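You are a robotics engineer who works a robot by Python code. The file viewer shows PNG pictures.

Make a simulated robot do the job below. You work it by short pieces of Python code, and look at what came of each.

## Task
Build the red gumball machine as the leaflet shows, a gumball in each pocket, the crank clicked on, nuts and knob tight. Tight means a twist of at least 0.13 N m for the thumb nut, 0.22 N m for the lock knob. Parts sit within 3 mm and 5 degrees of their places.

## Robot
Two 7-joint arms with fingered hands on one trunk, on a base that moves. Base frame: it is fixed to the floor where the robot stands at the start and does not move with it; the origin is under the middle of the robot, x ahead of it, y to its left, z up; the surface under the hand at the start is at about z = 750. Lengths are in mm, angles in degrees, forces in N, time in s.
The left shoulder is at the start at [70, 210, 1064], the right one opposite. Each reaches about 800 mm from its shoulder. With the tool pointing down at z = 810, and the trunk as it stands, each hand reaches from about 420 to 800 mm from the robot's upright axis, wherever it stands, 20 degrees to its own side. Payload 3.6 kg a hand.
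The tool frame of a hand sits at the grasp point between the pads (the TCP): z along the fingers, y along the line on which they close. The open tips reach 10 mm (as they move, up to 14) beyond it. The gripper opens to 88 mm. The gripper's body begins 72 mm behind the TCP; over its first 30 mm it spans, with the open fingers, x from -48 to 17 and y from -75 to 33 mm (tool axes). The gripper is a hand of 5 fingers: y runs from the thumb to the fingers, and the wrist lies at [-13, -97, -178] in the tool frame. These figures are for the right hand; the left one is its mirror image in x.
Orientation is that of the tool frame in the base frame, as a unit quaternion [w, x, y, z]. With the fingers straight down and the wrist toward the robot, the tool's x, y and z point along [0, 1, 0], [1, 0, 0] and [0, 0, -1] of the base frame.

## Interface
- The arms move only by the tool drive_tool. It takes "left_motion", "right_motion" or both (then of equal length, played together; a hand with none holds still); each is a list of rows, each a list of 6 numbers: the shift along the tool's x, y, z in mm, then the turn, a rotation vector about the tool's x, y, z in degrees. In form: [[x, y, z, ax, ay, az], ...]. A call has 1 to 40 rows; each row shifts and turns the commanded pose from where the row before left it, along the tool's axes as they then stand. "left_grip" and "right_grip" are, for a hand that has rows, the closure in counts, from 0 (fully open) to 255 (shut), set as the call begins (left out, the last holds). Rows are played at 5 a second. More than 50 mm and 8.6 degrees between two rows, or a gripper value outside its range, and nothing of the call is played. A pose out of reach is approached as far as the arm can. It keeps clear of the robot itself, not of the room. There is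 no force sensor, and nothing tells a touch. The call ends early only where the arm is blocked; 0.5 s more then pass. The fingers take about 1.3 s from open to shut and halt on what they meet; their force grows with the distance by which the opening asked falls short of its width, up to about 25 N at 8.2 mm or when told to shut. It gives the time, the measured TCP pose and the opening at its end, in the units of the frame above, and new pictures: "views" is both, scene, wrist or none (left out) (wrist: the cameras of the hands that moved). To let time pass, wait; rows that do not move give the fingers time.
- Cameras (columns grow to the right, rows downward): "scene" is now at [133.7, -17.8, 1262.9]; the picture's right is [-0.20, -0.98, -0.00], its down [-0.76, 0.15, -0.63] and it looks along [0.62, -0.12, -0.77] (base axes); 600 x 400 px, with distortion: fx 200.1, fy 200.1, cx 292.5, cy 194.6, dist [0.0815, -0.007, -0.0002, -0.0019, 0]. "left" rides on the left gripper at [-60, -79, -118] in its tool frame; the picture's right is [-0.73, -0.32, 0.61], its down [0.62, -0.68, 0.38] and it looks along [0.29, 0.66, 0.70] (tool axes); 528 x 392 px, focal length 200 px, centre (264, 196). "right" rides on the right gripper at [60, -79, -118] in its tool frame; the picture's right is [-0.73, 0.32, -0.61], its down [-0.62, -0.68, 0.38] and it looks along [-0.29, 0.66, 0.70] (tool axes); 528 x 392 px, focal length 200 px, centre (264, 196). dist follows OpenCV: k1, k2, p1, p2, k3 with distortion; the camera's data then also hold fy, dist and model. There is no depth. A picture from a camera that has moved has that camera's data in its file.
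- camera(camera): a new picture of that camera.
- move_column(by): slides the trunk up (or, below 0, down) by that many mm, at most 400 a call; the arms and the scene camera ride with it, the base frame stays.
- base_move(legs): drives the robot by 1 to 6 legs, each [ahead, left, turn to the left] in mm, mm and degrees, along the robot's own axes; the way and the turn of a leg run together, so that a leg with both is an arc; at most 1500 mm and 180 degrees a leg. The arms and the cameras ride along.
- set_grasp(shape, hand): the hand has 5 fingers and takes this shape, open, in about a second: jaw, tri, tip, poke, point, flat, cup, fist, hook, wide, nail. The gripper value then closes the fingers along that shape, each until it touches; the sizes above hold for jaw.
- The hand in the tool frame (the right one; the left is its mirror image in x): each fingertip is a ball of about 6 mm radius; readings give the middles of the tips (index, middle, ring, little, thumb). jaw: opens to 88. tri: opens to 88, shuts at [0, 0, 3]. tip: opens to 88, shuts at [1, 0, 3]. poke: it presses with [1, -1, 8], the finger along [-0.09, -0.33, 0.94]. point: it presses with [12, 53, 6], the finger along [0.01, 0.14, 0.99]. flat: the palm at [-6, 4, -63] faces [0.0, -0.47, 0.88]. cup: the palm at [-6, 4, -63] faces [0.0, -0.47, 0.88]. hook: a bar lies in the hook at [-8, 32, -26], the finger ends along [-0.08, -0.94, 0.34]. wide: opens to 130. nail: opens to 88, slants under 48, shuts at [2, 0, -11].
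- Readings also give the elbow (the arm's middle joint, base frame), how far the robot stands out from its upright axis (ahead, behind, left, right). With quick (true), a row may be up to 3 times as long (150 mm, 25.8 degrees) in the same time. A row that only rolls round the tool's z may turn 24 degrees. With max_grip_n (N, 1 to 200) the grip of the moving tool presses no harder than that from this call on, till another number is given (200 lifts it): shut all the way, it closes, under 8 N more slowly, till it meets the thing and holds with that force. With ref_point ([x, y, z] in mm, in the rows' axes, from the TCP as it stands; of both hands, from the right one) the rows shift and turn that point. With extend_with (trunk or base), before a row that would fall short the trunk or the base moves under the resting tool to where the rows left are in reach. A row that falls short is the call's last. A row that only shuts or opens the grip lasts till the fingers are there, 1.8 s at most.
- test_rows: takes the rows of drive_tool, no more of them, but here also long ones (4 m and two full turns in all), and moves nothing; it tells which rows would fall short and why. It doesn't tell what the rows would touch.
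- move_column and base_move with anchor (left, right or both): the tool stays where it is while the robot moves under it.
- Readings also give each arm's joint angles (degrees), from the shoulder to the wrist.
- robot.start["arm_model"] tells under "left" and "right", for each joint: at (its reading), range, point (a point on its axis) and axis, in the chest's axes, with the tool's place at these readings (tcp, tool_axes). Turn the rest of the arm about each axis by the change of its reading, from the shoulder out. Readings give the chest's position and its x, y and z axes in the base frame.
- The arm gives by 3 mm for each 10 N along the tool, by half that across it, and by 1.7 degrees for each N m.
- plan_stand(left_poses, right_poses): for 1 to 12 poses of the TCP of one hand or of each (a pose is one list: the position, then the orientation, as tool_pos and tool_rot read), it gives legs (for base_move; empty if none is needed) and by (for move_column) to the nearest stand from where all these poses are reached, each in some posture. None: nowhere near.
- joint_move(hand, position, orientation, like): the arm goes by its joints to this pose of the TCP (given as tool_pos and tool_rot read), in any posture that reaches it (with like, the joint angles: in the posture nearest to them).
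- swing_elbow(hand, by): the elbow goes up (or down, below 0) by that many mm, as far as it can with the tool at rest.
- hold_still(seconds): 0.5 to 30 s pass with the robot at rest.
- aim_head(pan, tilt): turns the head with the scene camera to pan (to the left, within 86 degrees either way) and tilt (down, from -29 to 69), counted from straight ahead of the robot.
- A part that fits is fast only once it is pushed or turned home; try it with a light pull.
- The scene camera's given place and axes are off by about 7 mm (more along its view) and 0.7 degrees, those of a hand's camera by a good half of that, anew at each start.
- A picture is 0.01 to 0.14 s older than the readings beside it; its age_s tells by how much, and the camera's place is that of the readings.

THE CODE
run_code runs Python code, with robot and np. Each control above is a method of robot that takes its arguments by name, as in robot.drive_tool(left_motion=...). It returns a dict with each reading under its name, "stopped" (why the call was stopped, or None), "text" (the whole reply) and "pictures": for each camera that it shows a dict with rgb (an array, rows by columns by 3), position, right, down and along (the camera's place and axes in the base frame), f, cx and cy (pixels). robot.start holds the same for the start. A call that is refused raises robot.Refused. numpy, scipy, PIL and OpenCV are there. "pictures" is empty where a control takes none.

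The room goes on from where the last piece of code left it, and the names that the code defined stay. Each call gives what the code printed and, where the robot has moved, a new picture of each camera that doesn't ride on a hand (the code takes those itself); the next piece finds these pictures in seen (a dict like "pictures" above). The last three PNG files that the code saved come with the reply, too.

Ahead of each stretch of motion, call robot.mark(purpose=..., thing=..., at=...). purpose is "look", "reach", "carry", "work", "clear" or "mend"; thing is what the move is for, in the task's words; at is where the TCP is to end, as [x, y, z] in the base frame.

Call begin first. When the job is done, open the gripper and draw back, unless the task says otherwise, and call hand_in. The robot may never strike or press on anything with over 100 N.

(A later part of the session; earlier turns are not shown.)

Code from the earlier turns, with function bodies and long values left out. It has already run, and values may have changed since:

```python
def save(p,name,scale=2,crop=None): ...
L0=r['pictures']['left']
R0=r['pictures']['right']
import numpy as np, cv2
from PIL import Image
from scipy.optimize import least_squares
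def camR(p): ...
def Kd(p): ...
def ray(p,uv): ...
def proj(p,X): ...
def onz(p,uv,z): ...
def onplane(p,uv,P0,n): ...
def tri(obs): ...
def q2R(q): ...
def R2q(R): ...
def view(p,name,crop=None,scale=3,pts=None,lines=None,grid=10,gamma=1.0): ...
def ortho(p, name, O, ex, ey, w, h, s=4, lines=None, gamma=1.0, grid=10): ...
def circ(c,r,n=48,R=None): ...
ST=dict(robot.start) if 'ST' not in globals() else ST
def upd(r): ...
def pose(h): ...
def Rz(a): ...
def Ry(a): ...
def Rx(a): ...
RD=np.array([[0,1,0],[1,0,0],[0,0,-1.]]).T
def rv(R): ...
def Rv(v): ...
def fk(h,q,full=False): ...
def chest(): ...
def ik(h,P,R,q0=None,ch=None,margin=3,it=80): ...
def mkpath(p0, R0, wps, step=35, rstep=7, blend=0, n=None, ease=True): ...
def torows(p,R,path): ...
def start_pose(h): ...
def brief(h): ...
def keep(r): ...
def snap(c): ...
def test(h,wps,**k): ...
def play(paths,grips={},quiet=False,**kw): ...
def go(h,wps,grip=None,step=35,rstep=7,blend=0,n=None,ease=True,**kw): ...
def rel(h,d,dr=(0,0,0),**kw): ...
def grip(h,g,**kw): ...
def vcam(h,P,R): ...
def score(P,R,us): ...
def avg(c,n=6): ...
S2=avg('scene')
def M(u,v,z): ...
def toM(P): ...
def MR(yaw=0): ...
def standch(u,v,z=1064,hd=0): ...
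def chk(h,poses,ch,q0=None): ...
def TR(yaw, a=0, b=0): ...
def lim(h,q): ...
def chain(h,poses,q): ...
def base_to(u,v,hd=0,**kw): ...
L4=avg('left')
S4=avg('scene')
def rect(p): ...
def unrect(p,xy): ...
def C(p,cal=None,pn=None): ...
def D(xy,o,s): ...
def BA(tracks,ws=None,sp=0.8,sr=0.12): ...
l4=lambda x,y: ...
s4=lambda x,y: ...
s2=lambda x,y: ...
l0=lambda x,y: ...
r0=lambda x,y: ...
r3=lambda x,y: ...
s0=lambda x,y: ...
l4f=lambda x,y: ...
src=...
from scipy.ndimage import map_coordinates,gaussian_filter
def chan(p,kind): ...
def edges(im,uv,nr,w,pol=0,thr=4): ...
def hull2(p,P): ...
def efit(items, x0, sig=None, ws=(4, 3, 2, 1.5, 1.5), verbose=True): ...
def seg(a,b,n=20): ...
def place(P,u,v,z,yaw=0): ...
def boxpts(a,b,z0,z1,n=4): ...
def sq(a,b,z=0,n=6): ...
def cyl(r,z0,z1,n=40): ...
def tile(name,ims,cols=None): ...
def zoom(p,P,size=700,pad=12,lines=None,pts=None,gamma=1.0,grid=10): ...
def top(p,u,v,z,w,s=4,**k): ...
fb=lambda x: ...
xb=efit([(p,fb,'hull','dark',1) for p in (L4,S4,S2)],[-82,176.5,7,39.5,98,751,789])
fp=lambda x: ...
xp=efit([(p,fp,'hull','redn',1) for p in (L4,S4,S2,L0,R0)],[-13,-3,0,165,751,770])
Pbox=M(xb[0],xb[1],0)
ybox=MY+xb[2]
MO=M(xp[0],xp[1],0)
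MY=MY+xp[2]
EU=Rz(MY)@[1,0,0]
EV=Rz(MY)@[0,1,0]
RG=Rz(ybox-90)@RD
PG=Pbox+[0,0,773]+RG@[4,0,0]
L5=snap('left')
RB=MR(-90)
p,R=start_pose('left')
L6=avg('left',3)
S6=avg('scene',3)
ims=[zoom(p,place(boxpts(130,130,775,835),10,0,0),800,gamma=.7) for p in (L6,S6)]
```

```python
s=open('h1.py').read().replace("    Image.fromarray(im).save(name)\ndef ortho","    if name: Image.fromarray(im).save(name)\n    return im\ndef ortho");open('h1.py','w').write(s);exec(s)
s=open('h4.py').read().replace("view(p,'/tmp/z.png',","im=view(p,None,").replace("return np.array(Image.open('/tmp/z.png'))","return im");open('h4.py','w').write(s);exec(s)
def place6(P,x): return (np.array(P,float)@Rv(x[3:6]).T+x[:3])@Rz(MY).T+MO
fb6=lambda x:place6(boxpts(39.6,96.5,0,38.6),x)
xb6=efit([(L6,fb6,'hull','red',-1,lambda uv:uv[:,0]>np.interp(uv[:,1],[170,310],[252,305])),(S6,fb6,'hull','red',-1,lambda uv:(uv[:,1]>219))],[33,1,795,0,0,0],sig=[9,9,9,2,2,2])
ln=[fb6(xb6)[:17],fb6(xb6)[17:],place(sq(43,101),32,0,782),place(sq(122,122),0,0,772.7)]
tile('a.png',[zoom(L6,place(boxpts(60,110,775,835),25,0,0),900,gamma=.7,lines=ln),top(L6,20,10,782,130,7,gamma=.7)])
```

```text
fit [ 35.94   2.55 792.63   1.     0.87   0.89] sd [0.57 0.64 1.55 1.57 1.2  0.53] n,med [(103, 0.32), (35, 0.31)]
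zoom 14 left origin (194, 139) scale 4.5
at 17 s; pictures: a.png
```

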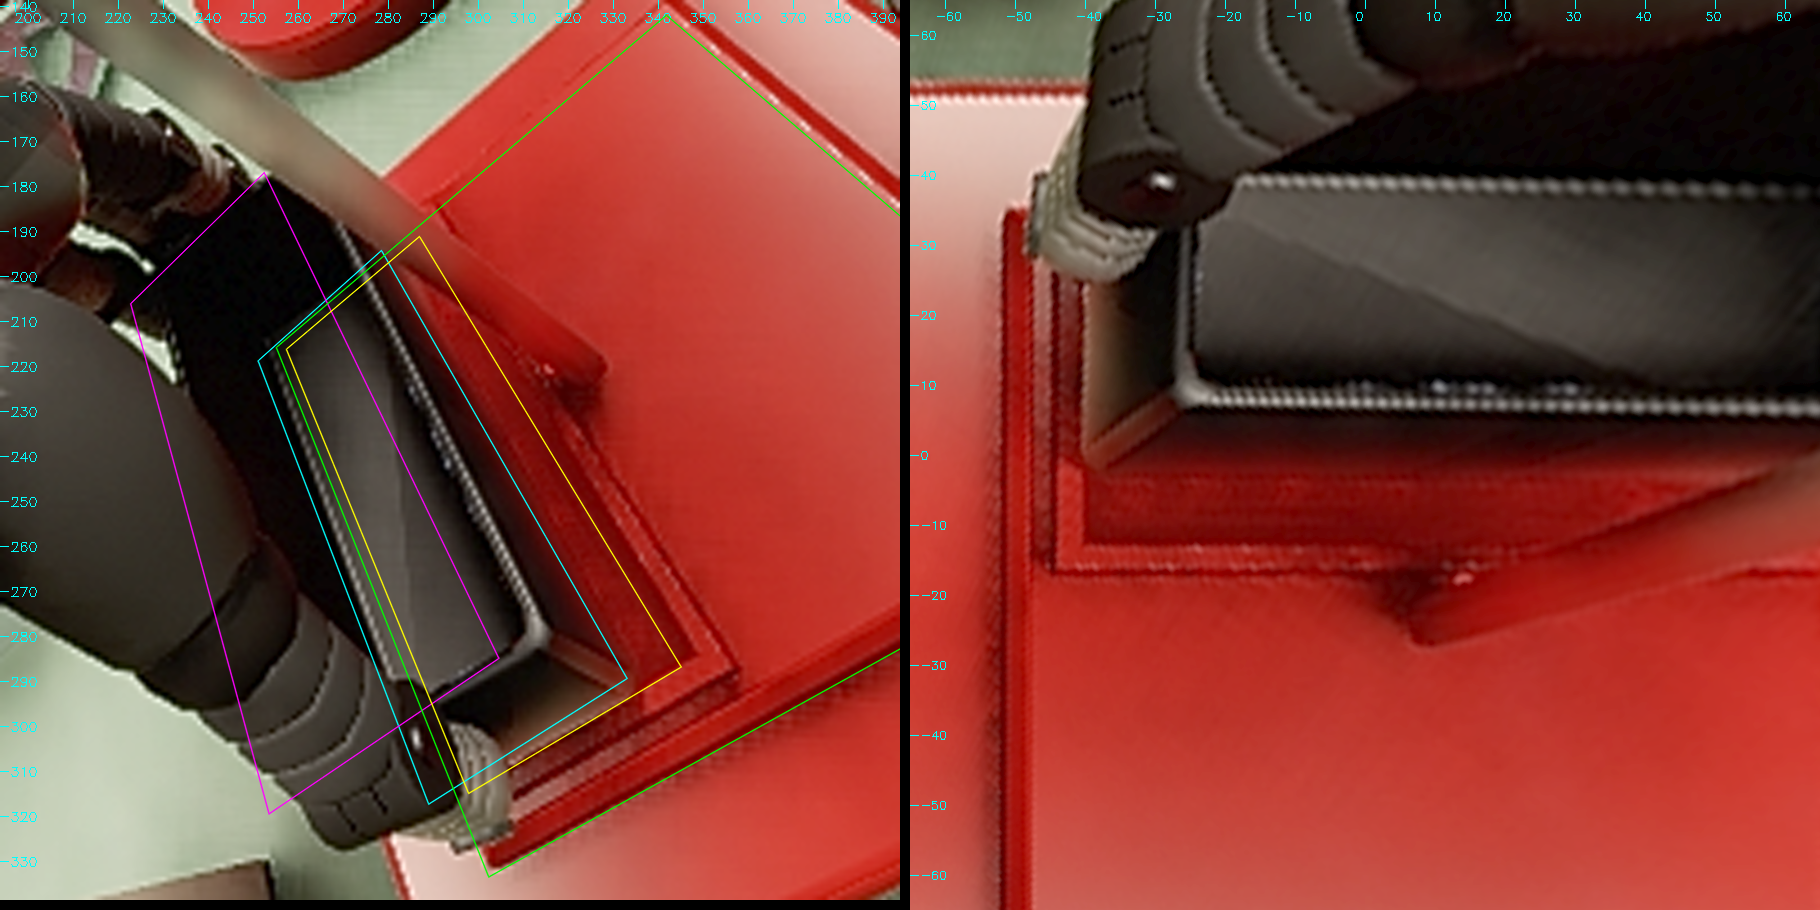

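```python
def pnp(obs,x0,sig=None,fn=None):
    fn=fn or place6;x0=np.array(x0,float);sig=np.full(len(x0),1e3) if sig is None else np.array(sig,float)
    f=lambda x:np.r_[np.concatenate([proj(C(p),fn([P],x)[0])-uv for p,uv,P in obs]),(x-x0)/sig]
    o=least_squares(f,x0);print('pnp',o.x,'res',f(o.x)[:2*len(obs)]);return o.x
a,b,h=19.3,47.8,38.6
l6=lambda x,y:D((x,y),(194,139),4.5);s6=lambda x,y:D((x,y),(152,181),8.889)
xb6=pnp([(L6,l6(548,640),(-a,b,h)),(L6,l6(330,208),(-a,-b,h)),(L6,l6(628,680),(-a,b,0)),(L6,l6(275,345),(a-2,-b+2,2)),
 (S6,s6(226,360),(-a,b,h)),(S6,s6(272,413),(-a,b,0)),(S6,s6(612,365),(-a,-b,0)),(S6,s6(600,300),(-a,-b,h)),(S6,s6(238,252),(a,b,h))],xb6)
ln=[fb6(xb6)[:17],fb6(xb6)[17:],place(sq(43,101),29.5,0,782)]
tile('a.png',[zoom(p,place(boxpts(60,110,775,835),25,0,0),800,gamma=.6,lines=ln) for p in(L6,S6)])
print(toM(pose('left')[0]),ST['left_fingertips'])
```

```text
pnp [ 37.85   2.32 785.53   2.74  -8.41  -0.44] res [-0.78  0.39 -2.42 -5.56  0.03  2.43  0.21  4.5   1.61  2.71  2.31  2.4   1.74  1.77 -0.16  3.29  1.5   1.4 ]
zoom 14 left origin (194, 139) scale 4.0
zoom 15 scene origin (161, 182) scale 10.526
[ 34.39  -0.06 821.3 ] [[-4.9, 54.5, -0.3], [10.9, 53.3, 2.9], [23.4, 48.5, -0.3], [36.9, 45.6, -14.2], [0.0, -53.9, -1.8]]
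at 17 s; pictures: a.png
```

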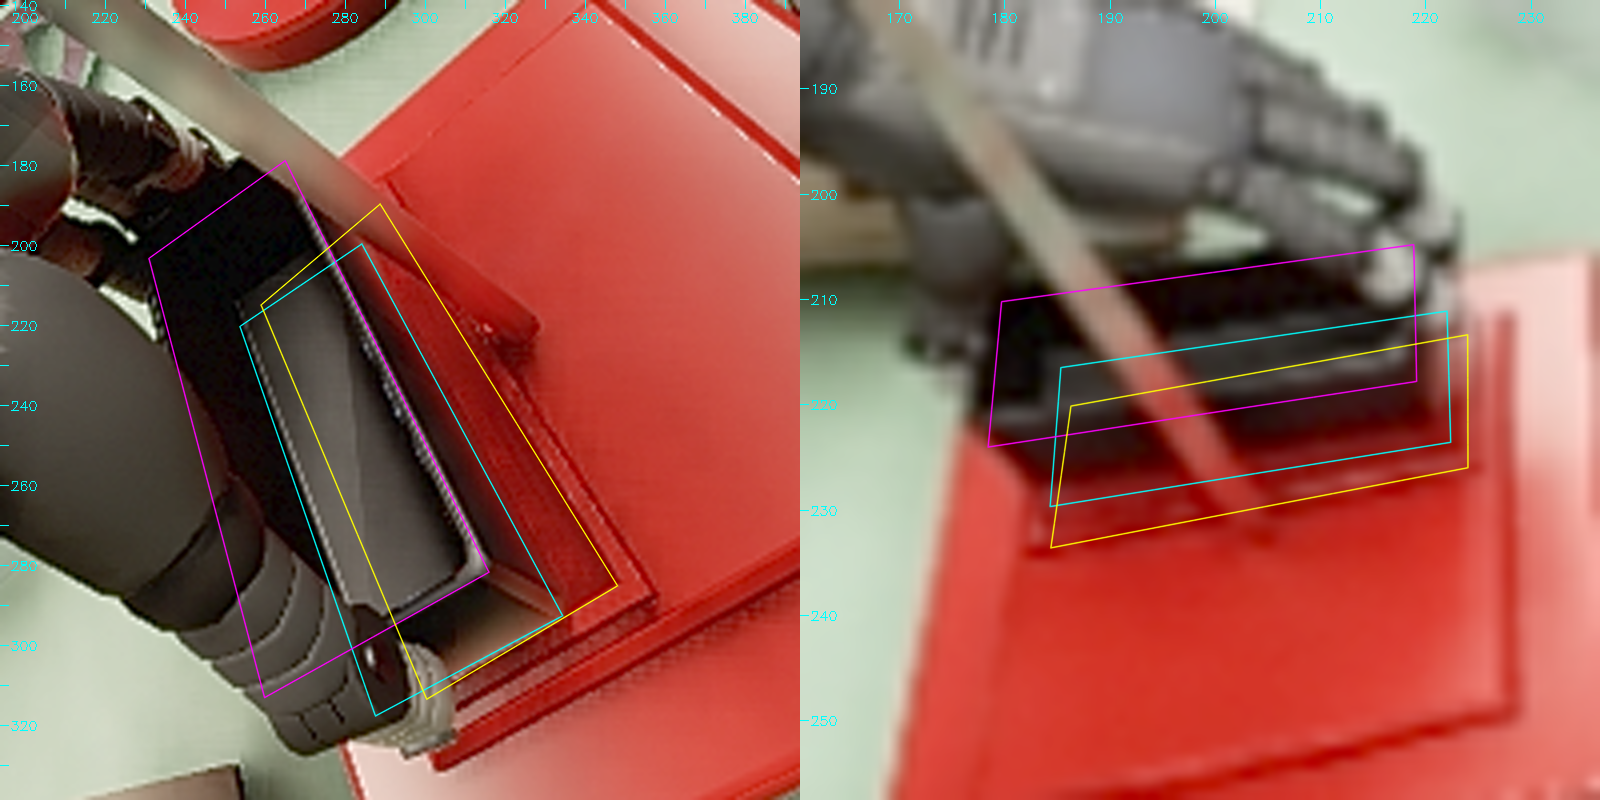

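```python
def lineres(p,uv,A,B):
    a,b=proj(C(p),np.array([A,B]));t=(b-a)/np.linalg.norm(b-a);return float(np.cross(np.r_[t,0],np.r_[np.array(uv)-a,0])[2])
def pnl(obs,lns,x0,sig=None,fn=None):
    fn=fn or place6;x0=np.array(x0,float);sig=np.full(len(x0),1e3) if sig is None else np.array(sig,float)
    def f(x):
        r=[proj(C(p),fn([P],x)[0])-uv for p,uv,P in obs]+[[lineres(p,uv,*fn([A,B],x))] for p,uv,A,B in lns]
        return np.r_[np.concatenate(r),(x-x0)/sig]
    o=least_squares(f,x0);print('pnl',o.x,'sd',np.sqrt(np.diag(np.linalg.inv(o.jac.T@o.jac)))*.5,'\n res',f(o.x)[:-len(x0)]);return o.x
xb6=pnl([(L6,l6(541,635),(-a+1,b-1,h)),(L6,l6(628,680),(-a,b,0)),
 (S6,s6(226,360),(-a,b,h)),(S6,s6(272,413),(-a,b,0)),(S6,s6(612,365),(-a,-b,0)),(S6,s6(238,252),(a,b,h))],
 [(L6,l6(340,228),(-a+1,b,h),(-a+1,-b,h)),(L6,l6(440,435),(-a+1,b,h),(-a+1,-b,h)),(L6,l6(450,690),(-a,b-1,h),(a,b-1,h)),(L6,l6(520,758),(-a,b,0),(a,b,0)),(L6,l6(175,350),(a-1,b,h),(a-1,-b,h))],xb6)
ln=[fb6(xb6)[:17],fb6(xb6)[17:],place(sq(43,101),29.5,0,782)]
tile('a.png',[zoom(p,place(boxpts(60,110,775,835),25,0,0),700,gamma=.6,lines=ln) for p in(L6,S6)])
```

```text
pnl [ 35.09   3.68 793.86   1.48  -9.42  -0.29] sd [0.54 0.27 0.83 0.37 0.55 0.32] 
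 res [-0.24  0.22  0.66  1.94 -0.78  2.63  0.53  2.11  0.36  0.97 -0.98  1.01  0.85  0.13 -0.7  -1.89  0.09]
zoom 14 left origin (194, 139) scale 3.5
zoom 15 scene origin (161, 182) scale 9.211
at 17 s; pictures: a.png
```

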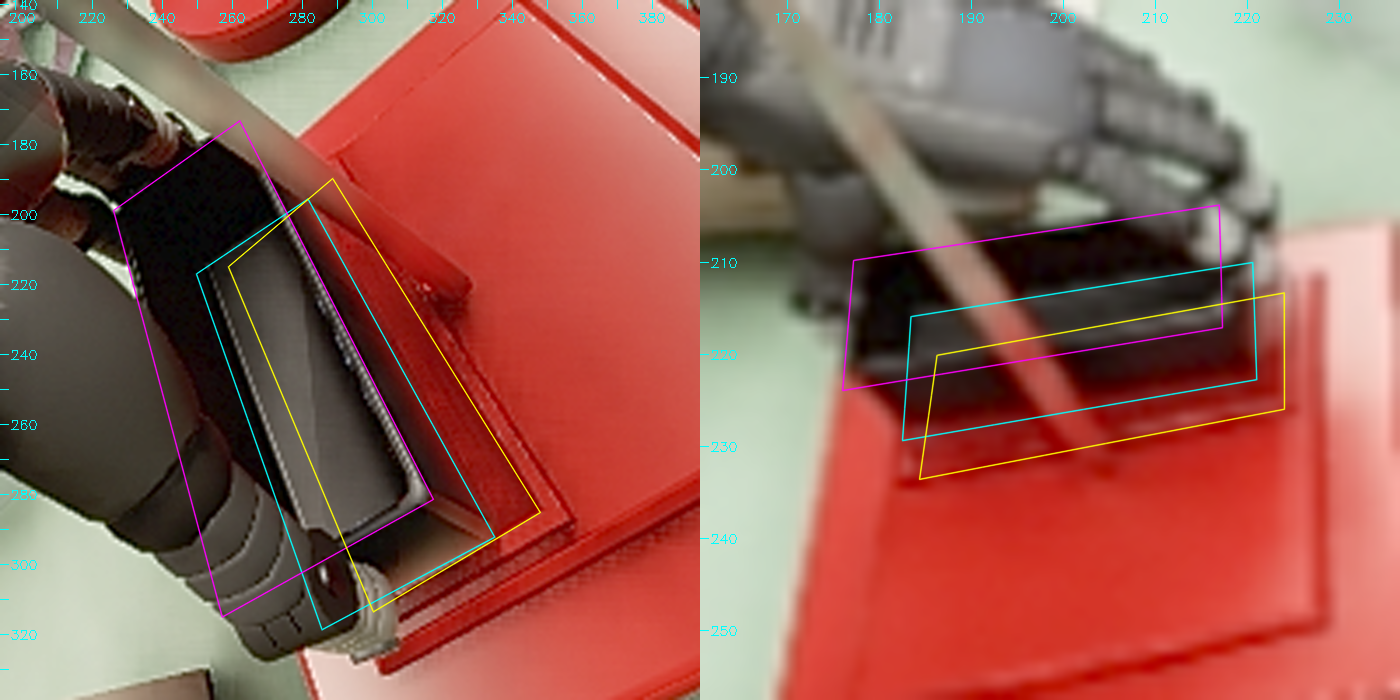

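```python
def fix(h,x,target,rot=(0,0,0)):
    # command that takes a held part from machine pose x (u,v,z,rotvec) to target
    p,R=start_pose(h);Q=Rz(MY)@Rv(rot)@Rv(x[3:6]).T@Rz(MY).T
    return M(*target)+Q@(p-M(*x[:3])),Q@R
Pn,Rn=fix('left',[34.5,3,795.5,1,-8.5,0],[29.5,0,788])
r=go('left',[(Pn,Rn)],step=8,rstep=4)
L7=avg('left',3);S7=avg('scene',3)
x=np.array([29.5,0,788,0,0,0]);ln=[fb6(x)[:17],fb6(x)[17:]]
tile('a.png',[zoom(L7,place(boxpts(60,110,775,835),25,0,0),900,gamma=.6,lines=ln),zoom(S7,place(boxpts(60,110,775,835),25,0,0),900,gamma=.6,lines=ln)])
```

```text
left pos [422.5 -17.  813.9] gap 96.9 q [95.1, 51.9, -110.6, 95.8, 130.8, -56.0, -60.6] elb [292.9, 284.2, 1070.3] chestz 1060.9 t 18.3
   meas-cmd [-0.25  1.42  1.84] rot [-0.37 -0.03 -0.02]
zoom 16 left origin (186, 139) scale 4.369
zoom 17 scene origin (161, 182) scale 11.842
at 18 s; pictures: scene, a.png
```

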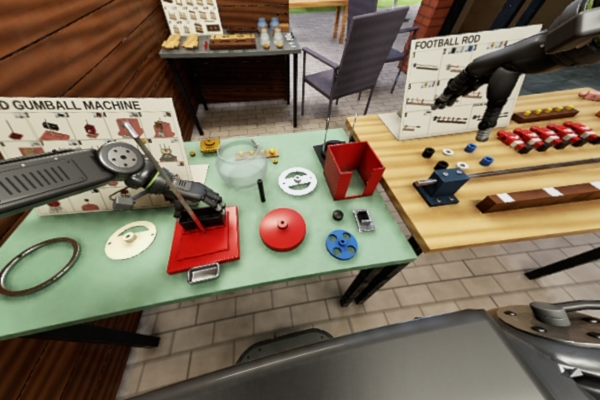

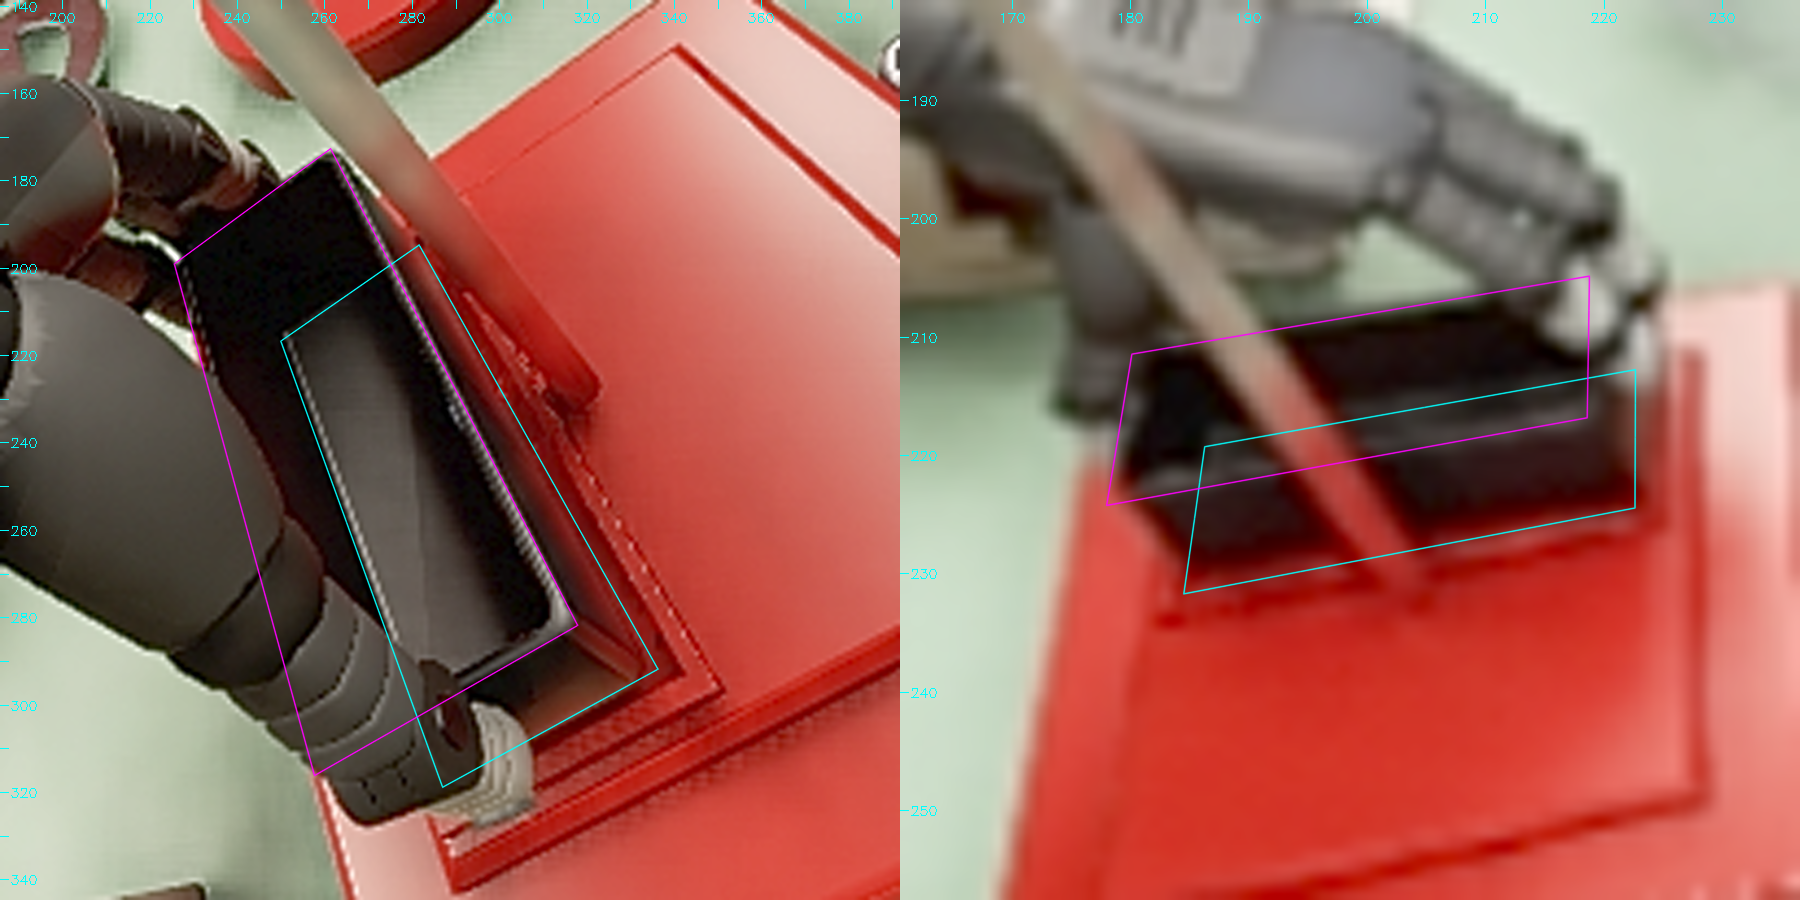

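```python
p,R=start_pose('left')
r=go('left',[(p-1.3*EU+[0,0,-4],R,6),(p-1.3*EU+[0,0,-13],R,6)])
L8=avg('left',3);S8=avg('scene',3)
x=np.array([28.5,0,777,0,0,0]);ln=[fb6(x)[17:]]
tile('a.png',[zoom(p,place(boxpts(60,110,775,820),25,0,0),800,gamma=.6,lines=ln) for p in(L8,S8)])
```

```text
left pos [420.3 -17.6 809.7] gap 98.2 q [94.8, 51.5, -111.7, 95.3, 131.6, -54.9, -62.1] elb [295.8, 284.3, 1070.7] chestz 1063.6 t 19.6
   meas-cmd [-1.18  0.58 10.64] rot [-0.74 -0.23  0.  ]
zoom 18 left origin (193, 149) scale 4.04
zoom 19 scene origin (164, 184) scale 10.811
at 20 s; pictures: scene, a.png
```

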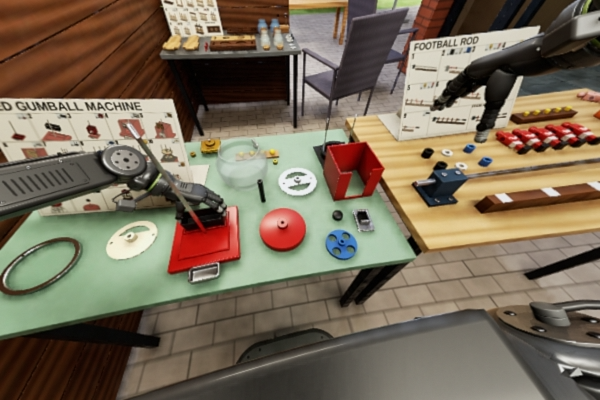

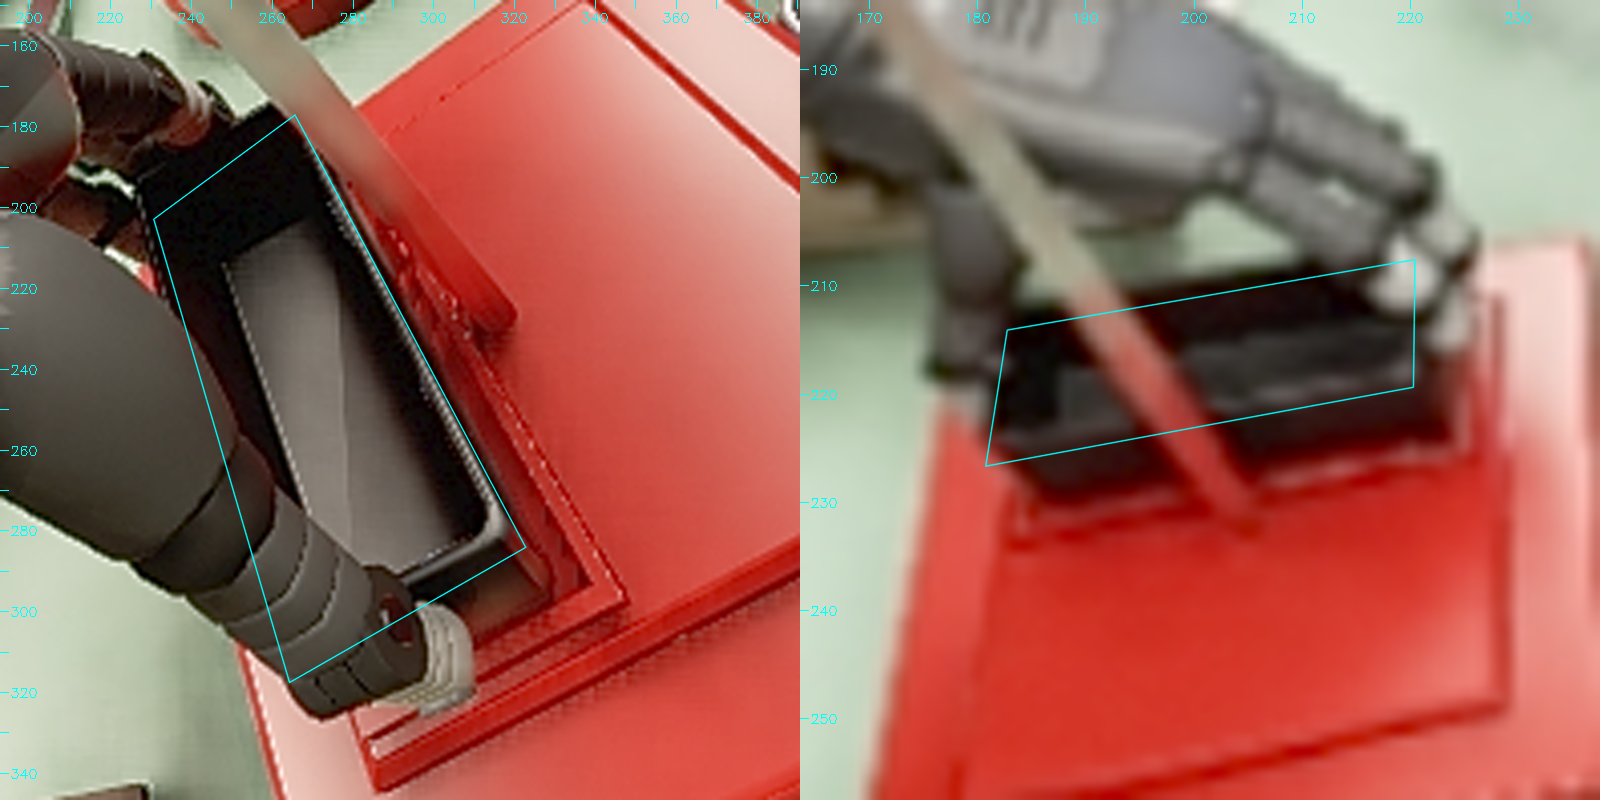

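```python
l7=lambda x,y:D((x,y),(186,139),4.369);l8=lambda x,y:D((x,y),(193,149),4.04)
X,e=tri([(C(L6),l6(735,675)),(C(L7),l7(723,690)),(C(L8),l8(627,598)),(C(L4),l4(298,648)[1])]);print('ridge corner',toM(X),e)
X,e=tri([(C(L6),D((769,427),(191,87),2.778)),(C(L4),l4(562,513)[1]),(C(S4),s4(823,528)[1])]);print('platform corner',toM(X),e)
tile('a.png',[top(L8,25,15,783,110,7,gamma=.6),top(L5,25,15,783,110,7,gamma=.8)])
xb8=pnl([(L8,l8(500,538),(-a+1,b-1,h)),(L8,l8(552,597),(-a,b,0)),(L8,l8(275,103),(-a,-b,h)),(L8,l8(135,183),(a,-b,h))],[(L8,l8(420,575),(-a,b-1,h),(a,b-1,h)),(L8,l8(480,640),(-a,b,0),(a,b,0))],[30,0,783,0,0,0])
```

```text
ridge corner [  3.74  54.97 787.  ] [[-1.9, -0.8], [-0.6, 1.4], [1.5, 1.8], [0.5, -0.8]]
platform corner [-62.89  61.2  777.5 ] [[-1.6, 1.3], [0.3, -0.6], [-0.2, 0.1]]
pnl [ 33.3    0.4  786.4    0.11  -8.61  -0.66] sd [0.37 0.34 0.57 0.33 0.56 0.23] 
 res [-0.39 -0.3   0.45  0.5   2.4  -0.86 -1.97  1.59  0.24 -1.06]
at 20 s; pictures: a.png
```

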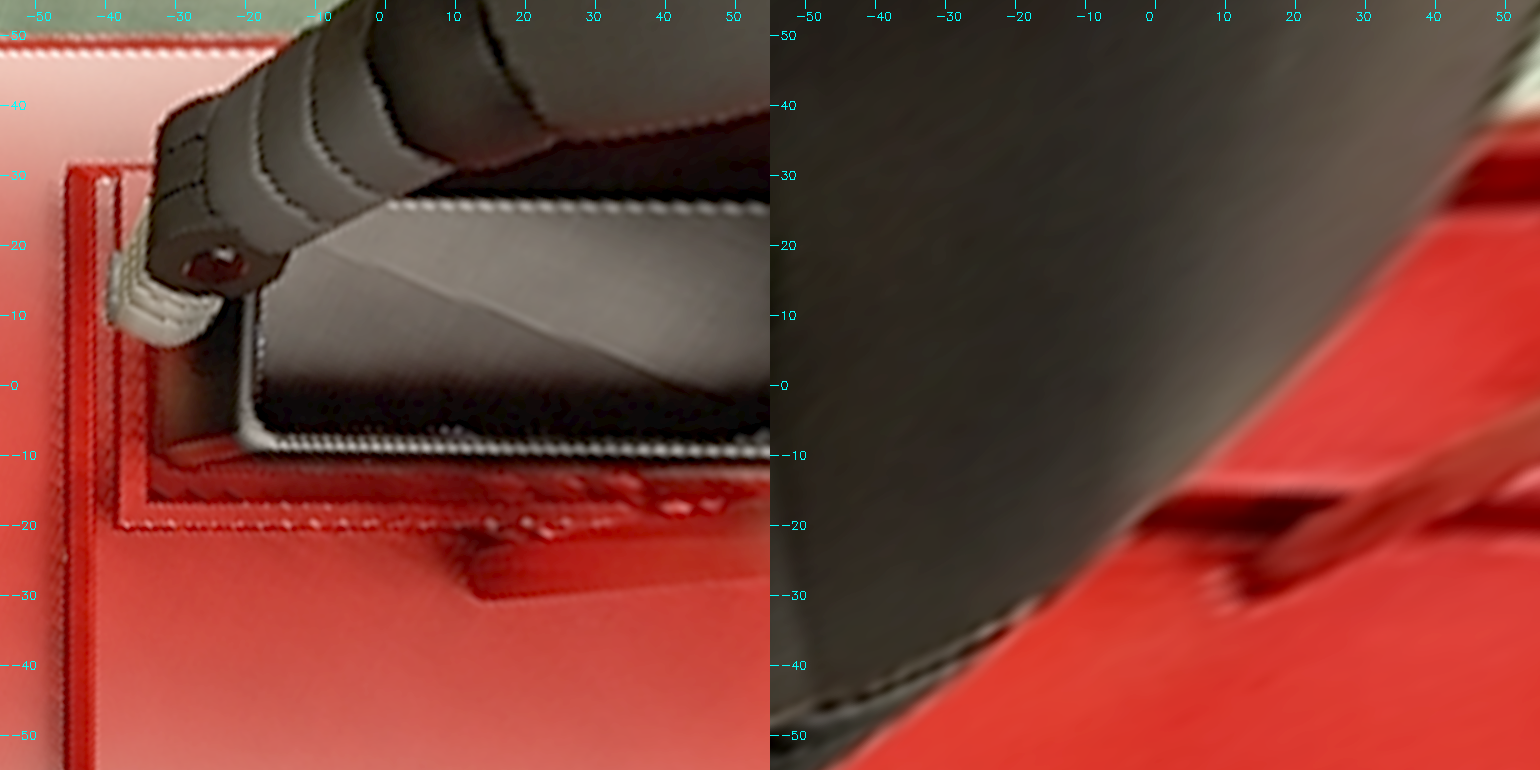

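```python
def fixm(h,x,target,rot=(0,0,0),bias=(0,0,0)):
    p,R=pose(h);Q=Rz(MY)@Rv(rot)@Rv(x[3:6]).T@Rz(MY).T
    return M(*target)+Q@(p-M(*x[:3]))-np.array(bias),Q@R
bias=[-.6,.8,1.6]
w1=fixm('left',xb8,[30.5,0.3,788.5],(0,-3,0),bias);w2=fixm('left',xb8,[28.7,0.2,786],(0,-2,0),bias);w3=fixm('left',xb8,[28.7,0.2,780.5],(0,-1,0),bias)
r=go('left',[w1+(8,),w2+(4,),w3+(4,)],rstep=4)
L9=avg('left',3)
x=np.array([28.5,0,781,0,0,0]);ln=[fb6(x)[17:]]
tile('a.png',[zoom(L9,place(boxpts(60,110,775,820),25,0,0),770,gamma=.6,lines=ln),top(L9,25,15,786,110,7,gamma=.6)])
```

```text
left pos [418.6 -16.1 809.9] gap 98.2 q [93.3, 49.2, -110.7, 90.4, 135.7, -60.7, -61.0] elb [300.7, 272.8, 1066.4] chestz 1063.1 t 21.0
   meas-cmd [-0.83  2.18  7.74] rot [-0.04 -0.79 -0.02]
zoom 20 left origin (188, 152) scale 3.889
at 21 s; pictures: scene, a.png
```

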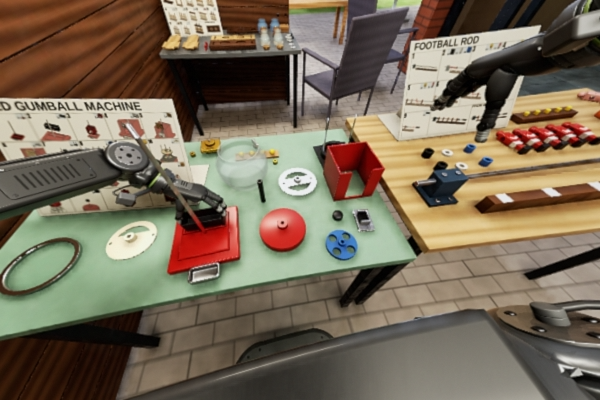

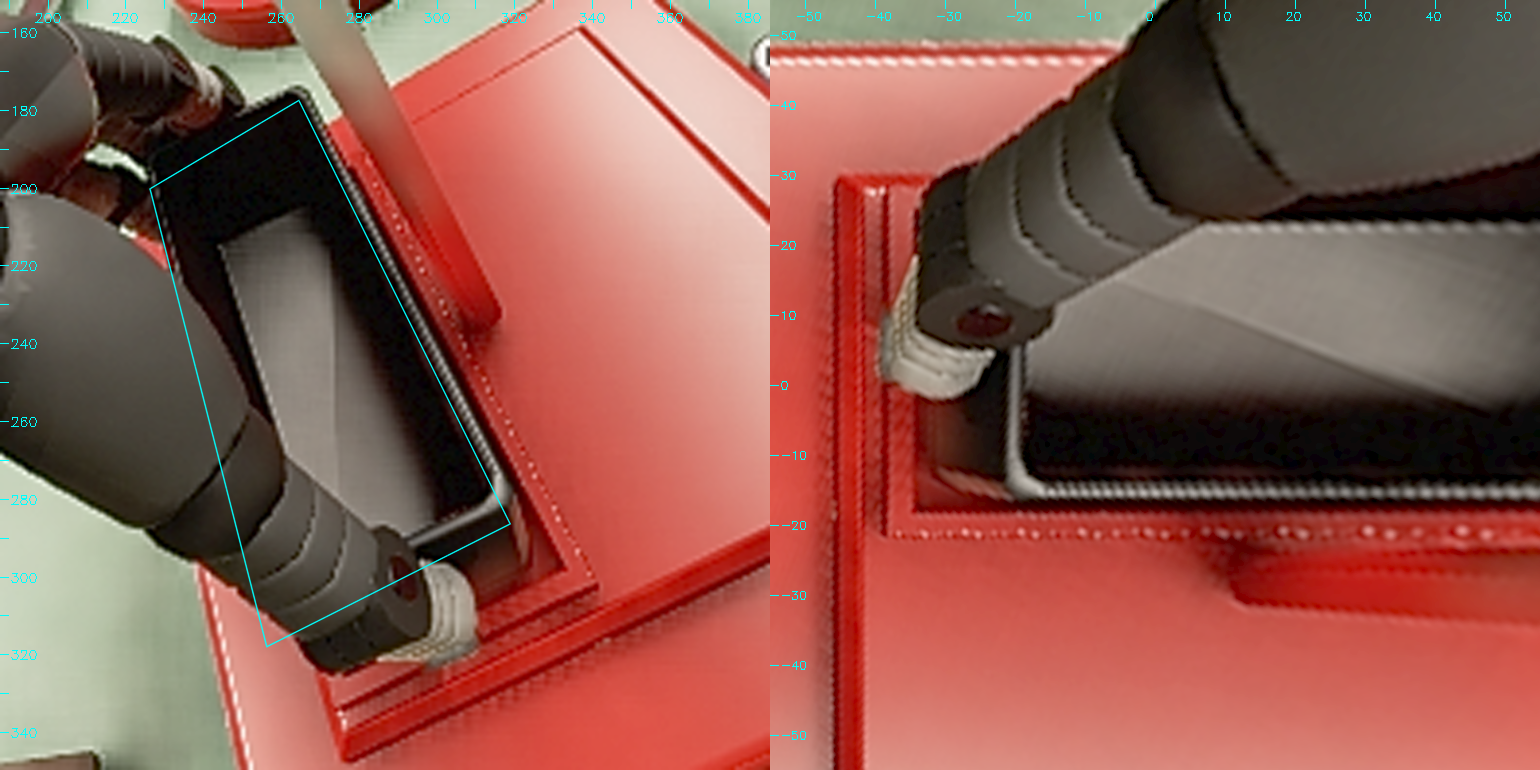

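```python
l9=lambda x,y:D((x,y),(188,152),3.889)
xb9=pnl([(L9,l9(506,495),(-a+1,b-1,h)),(L9,l9(532,570),(-a,b,0)),(L9,l9(303,86),(-a,-b,h)),(L9,l9(146,168),(a,-b,h))],[(L9,l9(420,540),(-a,b-1,h),(a,b-1,h)),(L9,l9(490,595),(-a,b,0),(a,b,0))],xb8)
robot.mark(purpose='mend',thing='coin box',at=M(30,0,805).tolist())
p,R=start_pose('left')
r=go('left',[(p+[0,0,11],R,6),(p+[0,0,11]-5.5*EU,R,4)])
L10=avg('left',3)
tile('a.png',[zoom(L10,place(boxpts(60,110,775,820),25,0,0),770,gamma=.6),top(L10,25,15,786,110,7,gamma=.6)])
```

```text
pnl [ 31.11  -0.25 786.12   0.84  -8.09   0.28] sd [0.36 0.34 0.59 0.34 0.59 0.24] 
 res [ 0.03  0.71  0.95  0.28 -0.14  1.21 -0.35 -1.03 -0.61 -0.69]
left pos [414.2 -16.5 815.1] gap 96.4 q [94.0, 50.2, -110.5, 92.2, 135.0, -60.8, -59.5] elb [299.4, 280.4, 1067.9] chestz 1063.0 t 22.2
   meas-cmd [0.18 0.76 1.94] rot [ 0.34 -0.47  0.03]
zoom 21 left origin (188, 158) scale 4.01
at 22 s; pictures: scene, a.png
```

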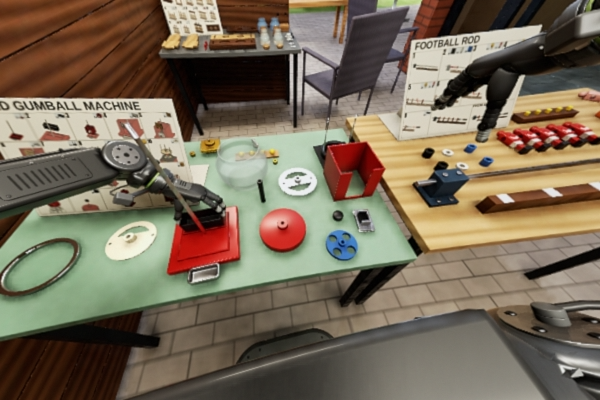

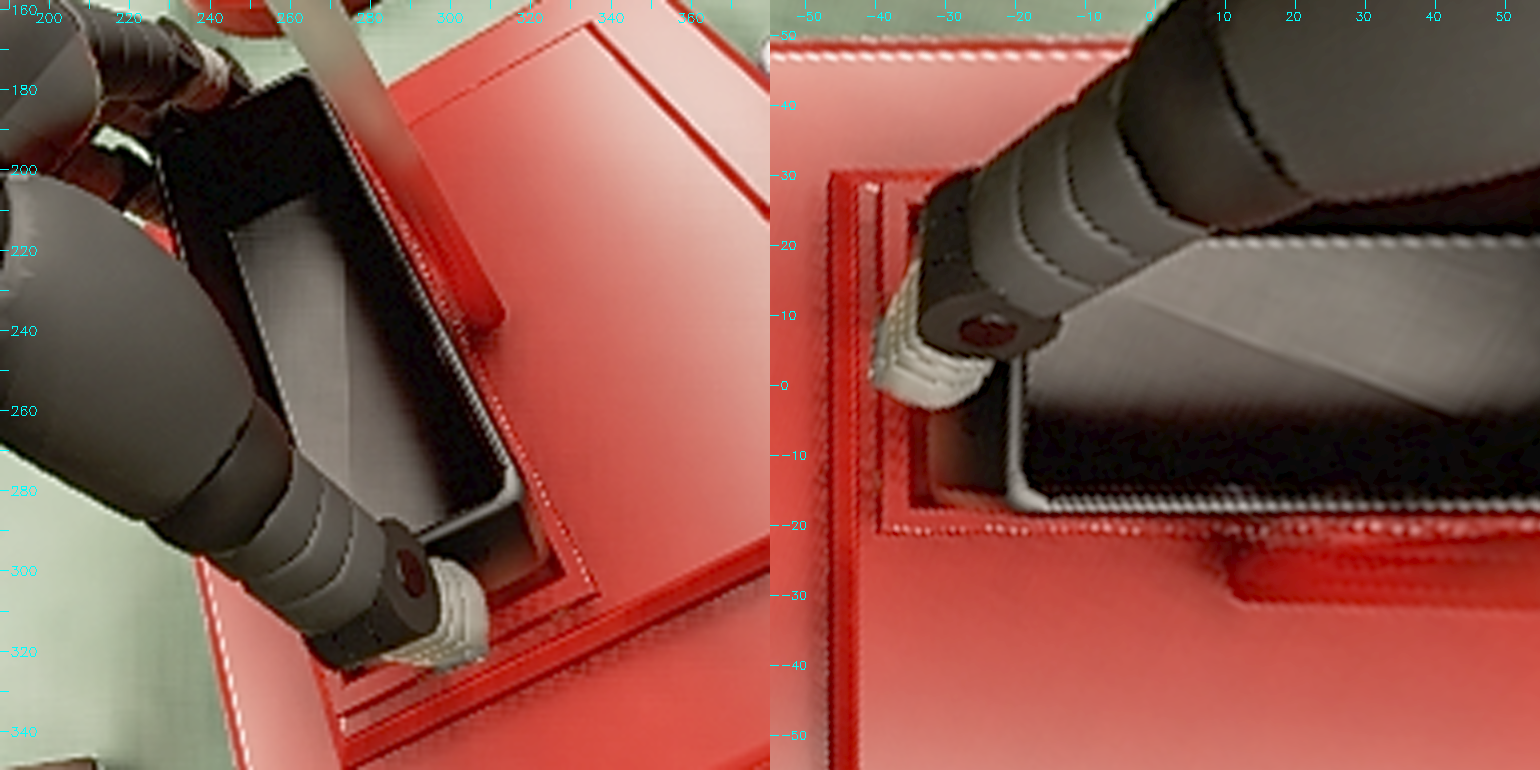

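```python
p,R=start_pose('left')
r=go('left',[(p+[0,0,-11]+0.7*EU,R,5)])
L11=avg('left',3)
tile('a.png',[zoom(L11,place(boxpts(60,110,775,820),25,0,0),660,gamma=.6),top(L11,25,15,786,110,6,gamma=.6)])
```

```text
left pos [418.  -14.8 809.7] gap 95.1 q [93.0, 49.7, -110.2, 91.2, 134.9, -60.8, -60.2] elb [302.0, 278.8, 1065.9] chestz 1063.2 t 23.3
   meas-cmd [3.29 2.59 7.54] rot [ 0.33 -0.47 -0.08]
zoom 22 left origin (187, 151) scale 3.333
at 23 s; pictures: scene, a.png
```

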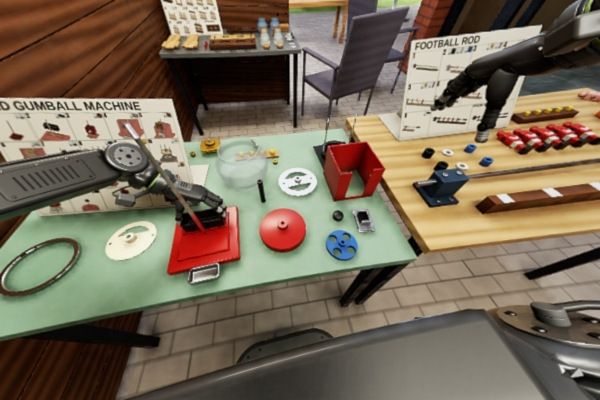

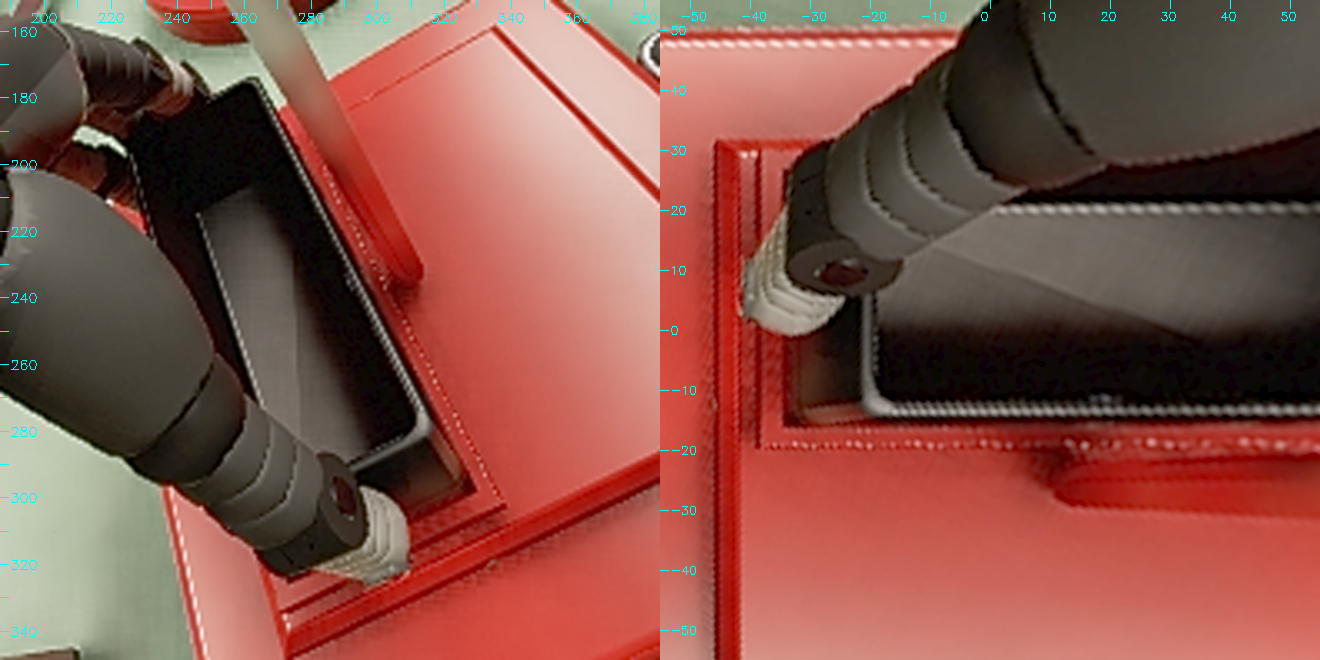

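```python
S11=avg('scene',3)
l11=lambda x,y:D((x,y),(187,151),3.333)
xb11=pnl([(L11,l11(424,425),(-a+1,b-1,h)),(L11,l11(257,76),(-a,-b,h)),(L11,l11(124,143),(a,-b,h))],[(L11,l11(360,463),(-a,b-1,h),(a,b-1,h)),(L11,l11(460,470),(-a,b,h),(-a,b,0)),(L11,l11(445,447),(-a+.5,b-.5,h),(-a+.5,b-.5,0))],xb9,sig=[9,9,3,2,9,2])
tile('a.png',[zoom(p,place(boxpts(60,110,775,820),25,0,0),800,gamma=.5,lines=[fb6([29.5,0,782,0,0,0])[17:]]) for p in (L11,S11)])
```

```text
pnl [ 29.19   0.06 785.6    1.07  -3.39   0.12] sd [0.47 0.94 1.03 0.71 0.72 0.21] 
 res [ 0.97  0.55 -0.3  -0.48  0.17  0.48 -0.96 -0.08 -0.55]
zoom 22 left origin (187, 151) scale 4.04
zoom 23 scene origin (164, 185) scale 10.811
at 23 s; pictures: a.png
```

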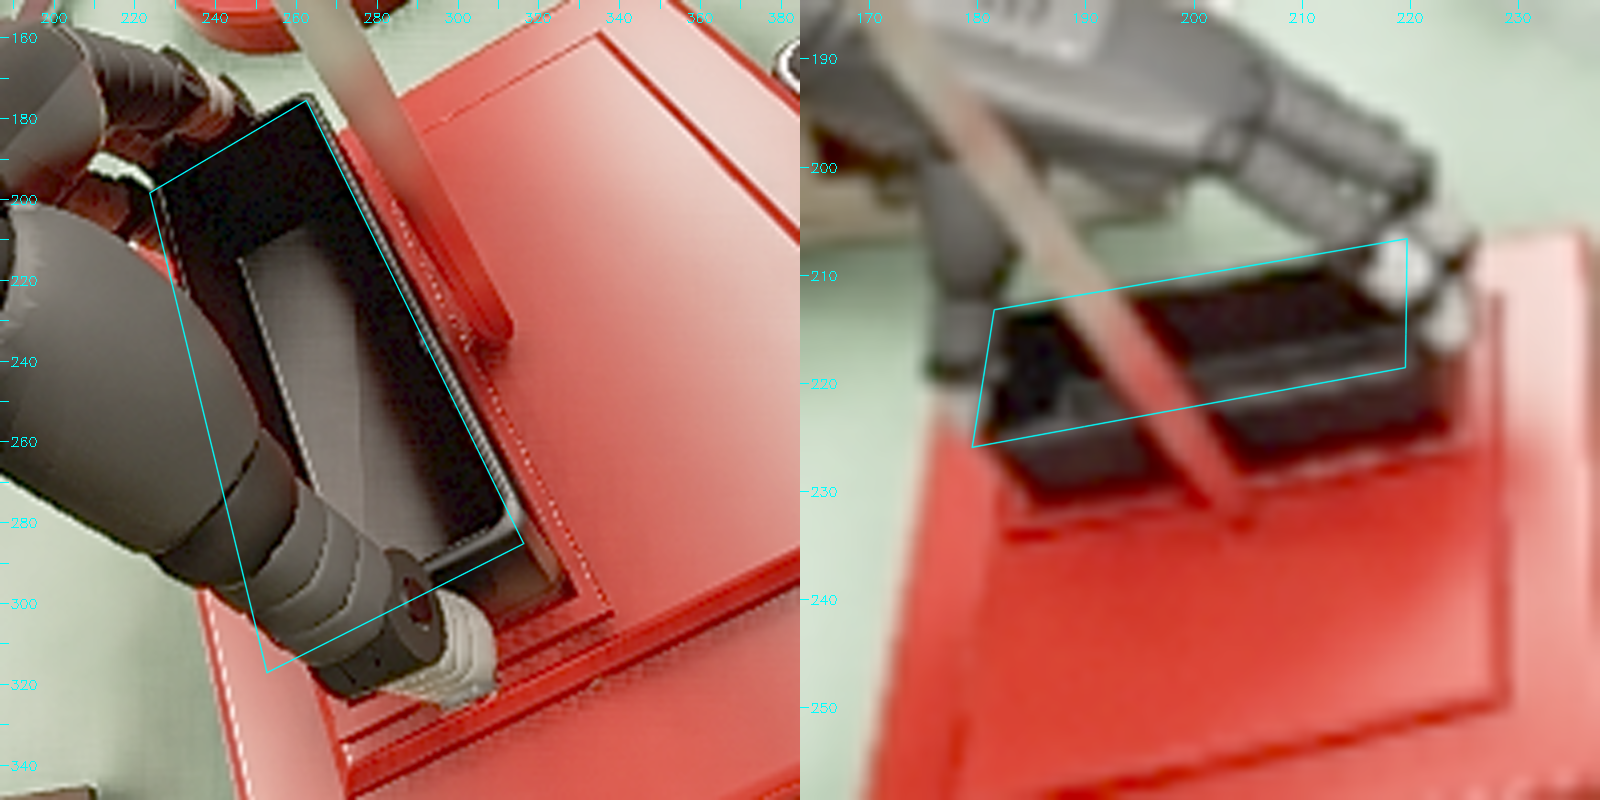

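```python
robot.mark(purpose='clear',thing='coin box',at=M(0,170,900).tolist())
p,R=start_pose('left')
r=go('left',[(p+[0,0,4]+2*EU,R,4)],grip=20,n=5)
L12=avg('left',2)
p,R=start_pose('left')
r=go('left',[(p+[0,0,45]+8*EU,R,22),(M(42,130,885),TR(-90,5),35),(M(-20,170,910),TR(-90,10))],blend=30)
L13=avg('left',3);S13=avg('scene',3)
tile('a.png',[zoom(p,place(boxpts(100,130,775,820),15,0,0),800,gamma=.6,lines=[fb6([29.5,0,782,0,0,0])[17:]]) for p in (L13,S13)])
```

```text
left pos [416.5 -16.  807.6] gap 123.7 q [92.5, 49.8, -109.8, 91.2, 135.1, -60.7, -60.5] elb [299.3, 276.9, 1068.3] chestz 1063.1 t 25.8
   meas-cmd [-0.18  1.76  1.44] rot [-0.11 -0.2  -0.02]
left pos [401.  162.2 911.7] gap 121.2 q [109.6, 87.9, -104.9, 110.4, 123.5, -71.6, -73.8] elb [140.9, 404.0, 1064.5] chestz 1060.8 t 28.3
   meas-cmd [0.02 0.92 1.7 ] rot [-0.02 -0.25  0.05]
zoom 25 left origin (213, 119) scale 6.78
zoom 26 scene origin (157, 183) scale 9.524
at 28 s; pictures: scene, a.png
```

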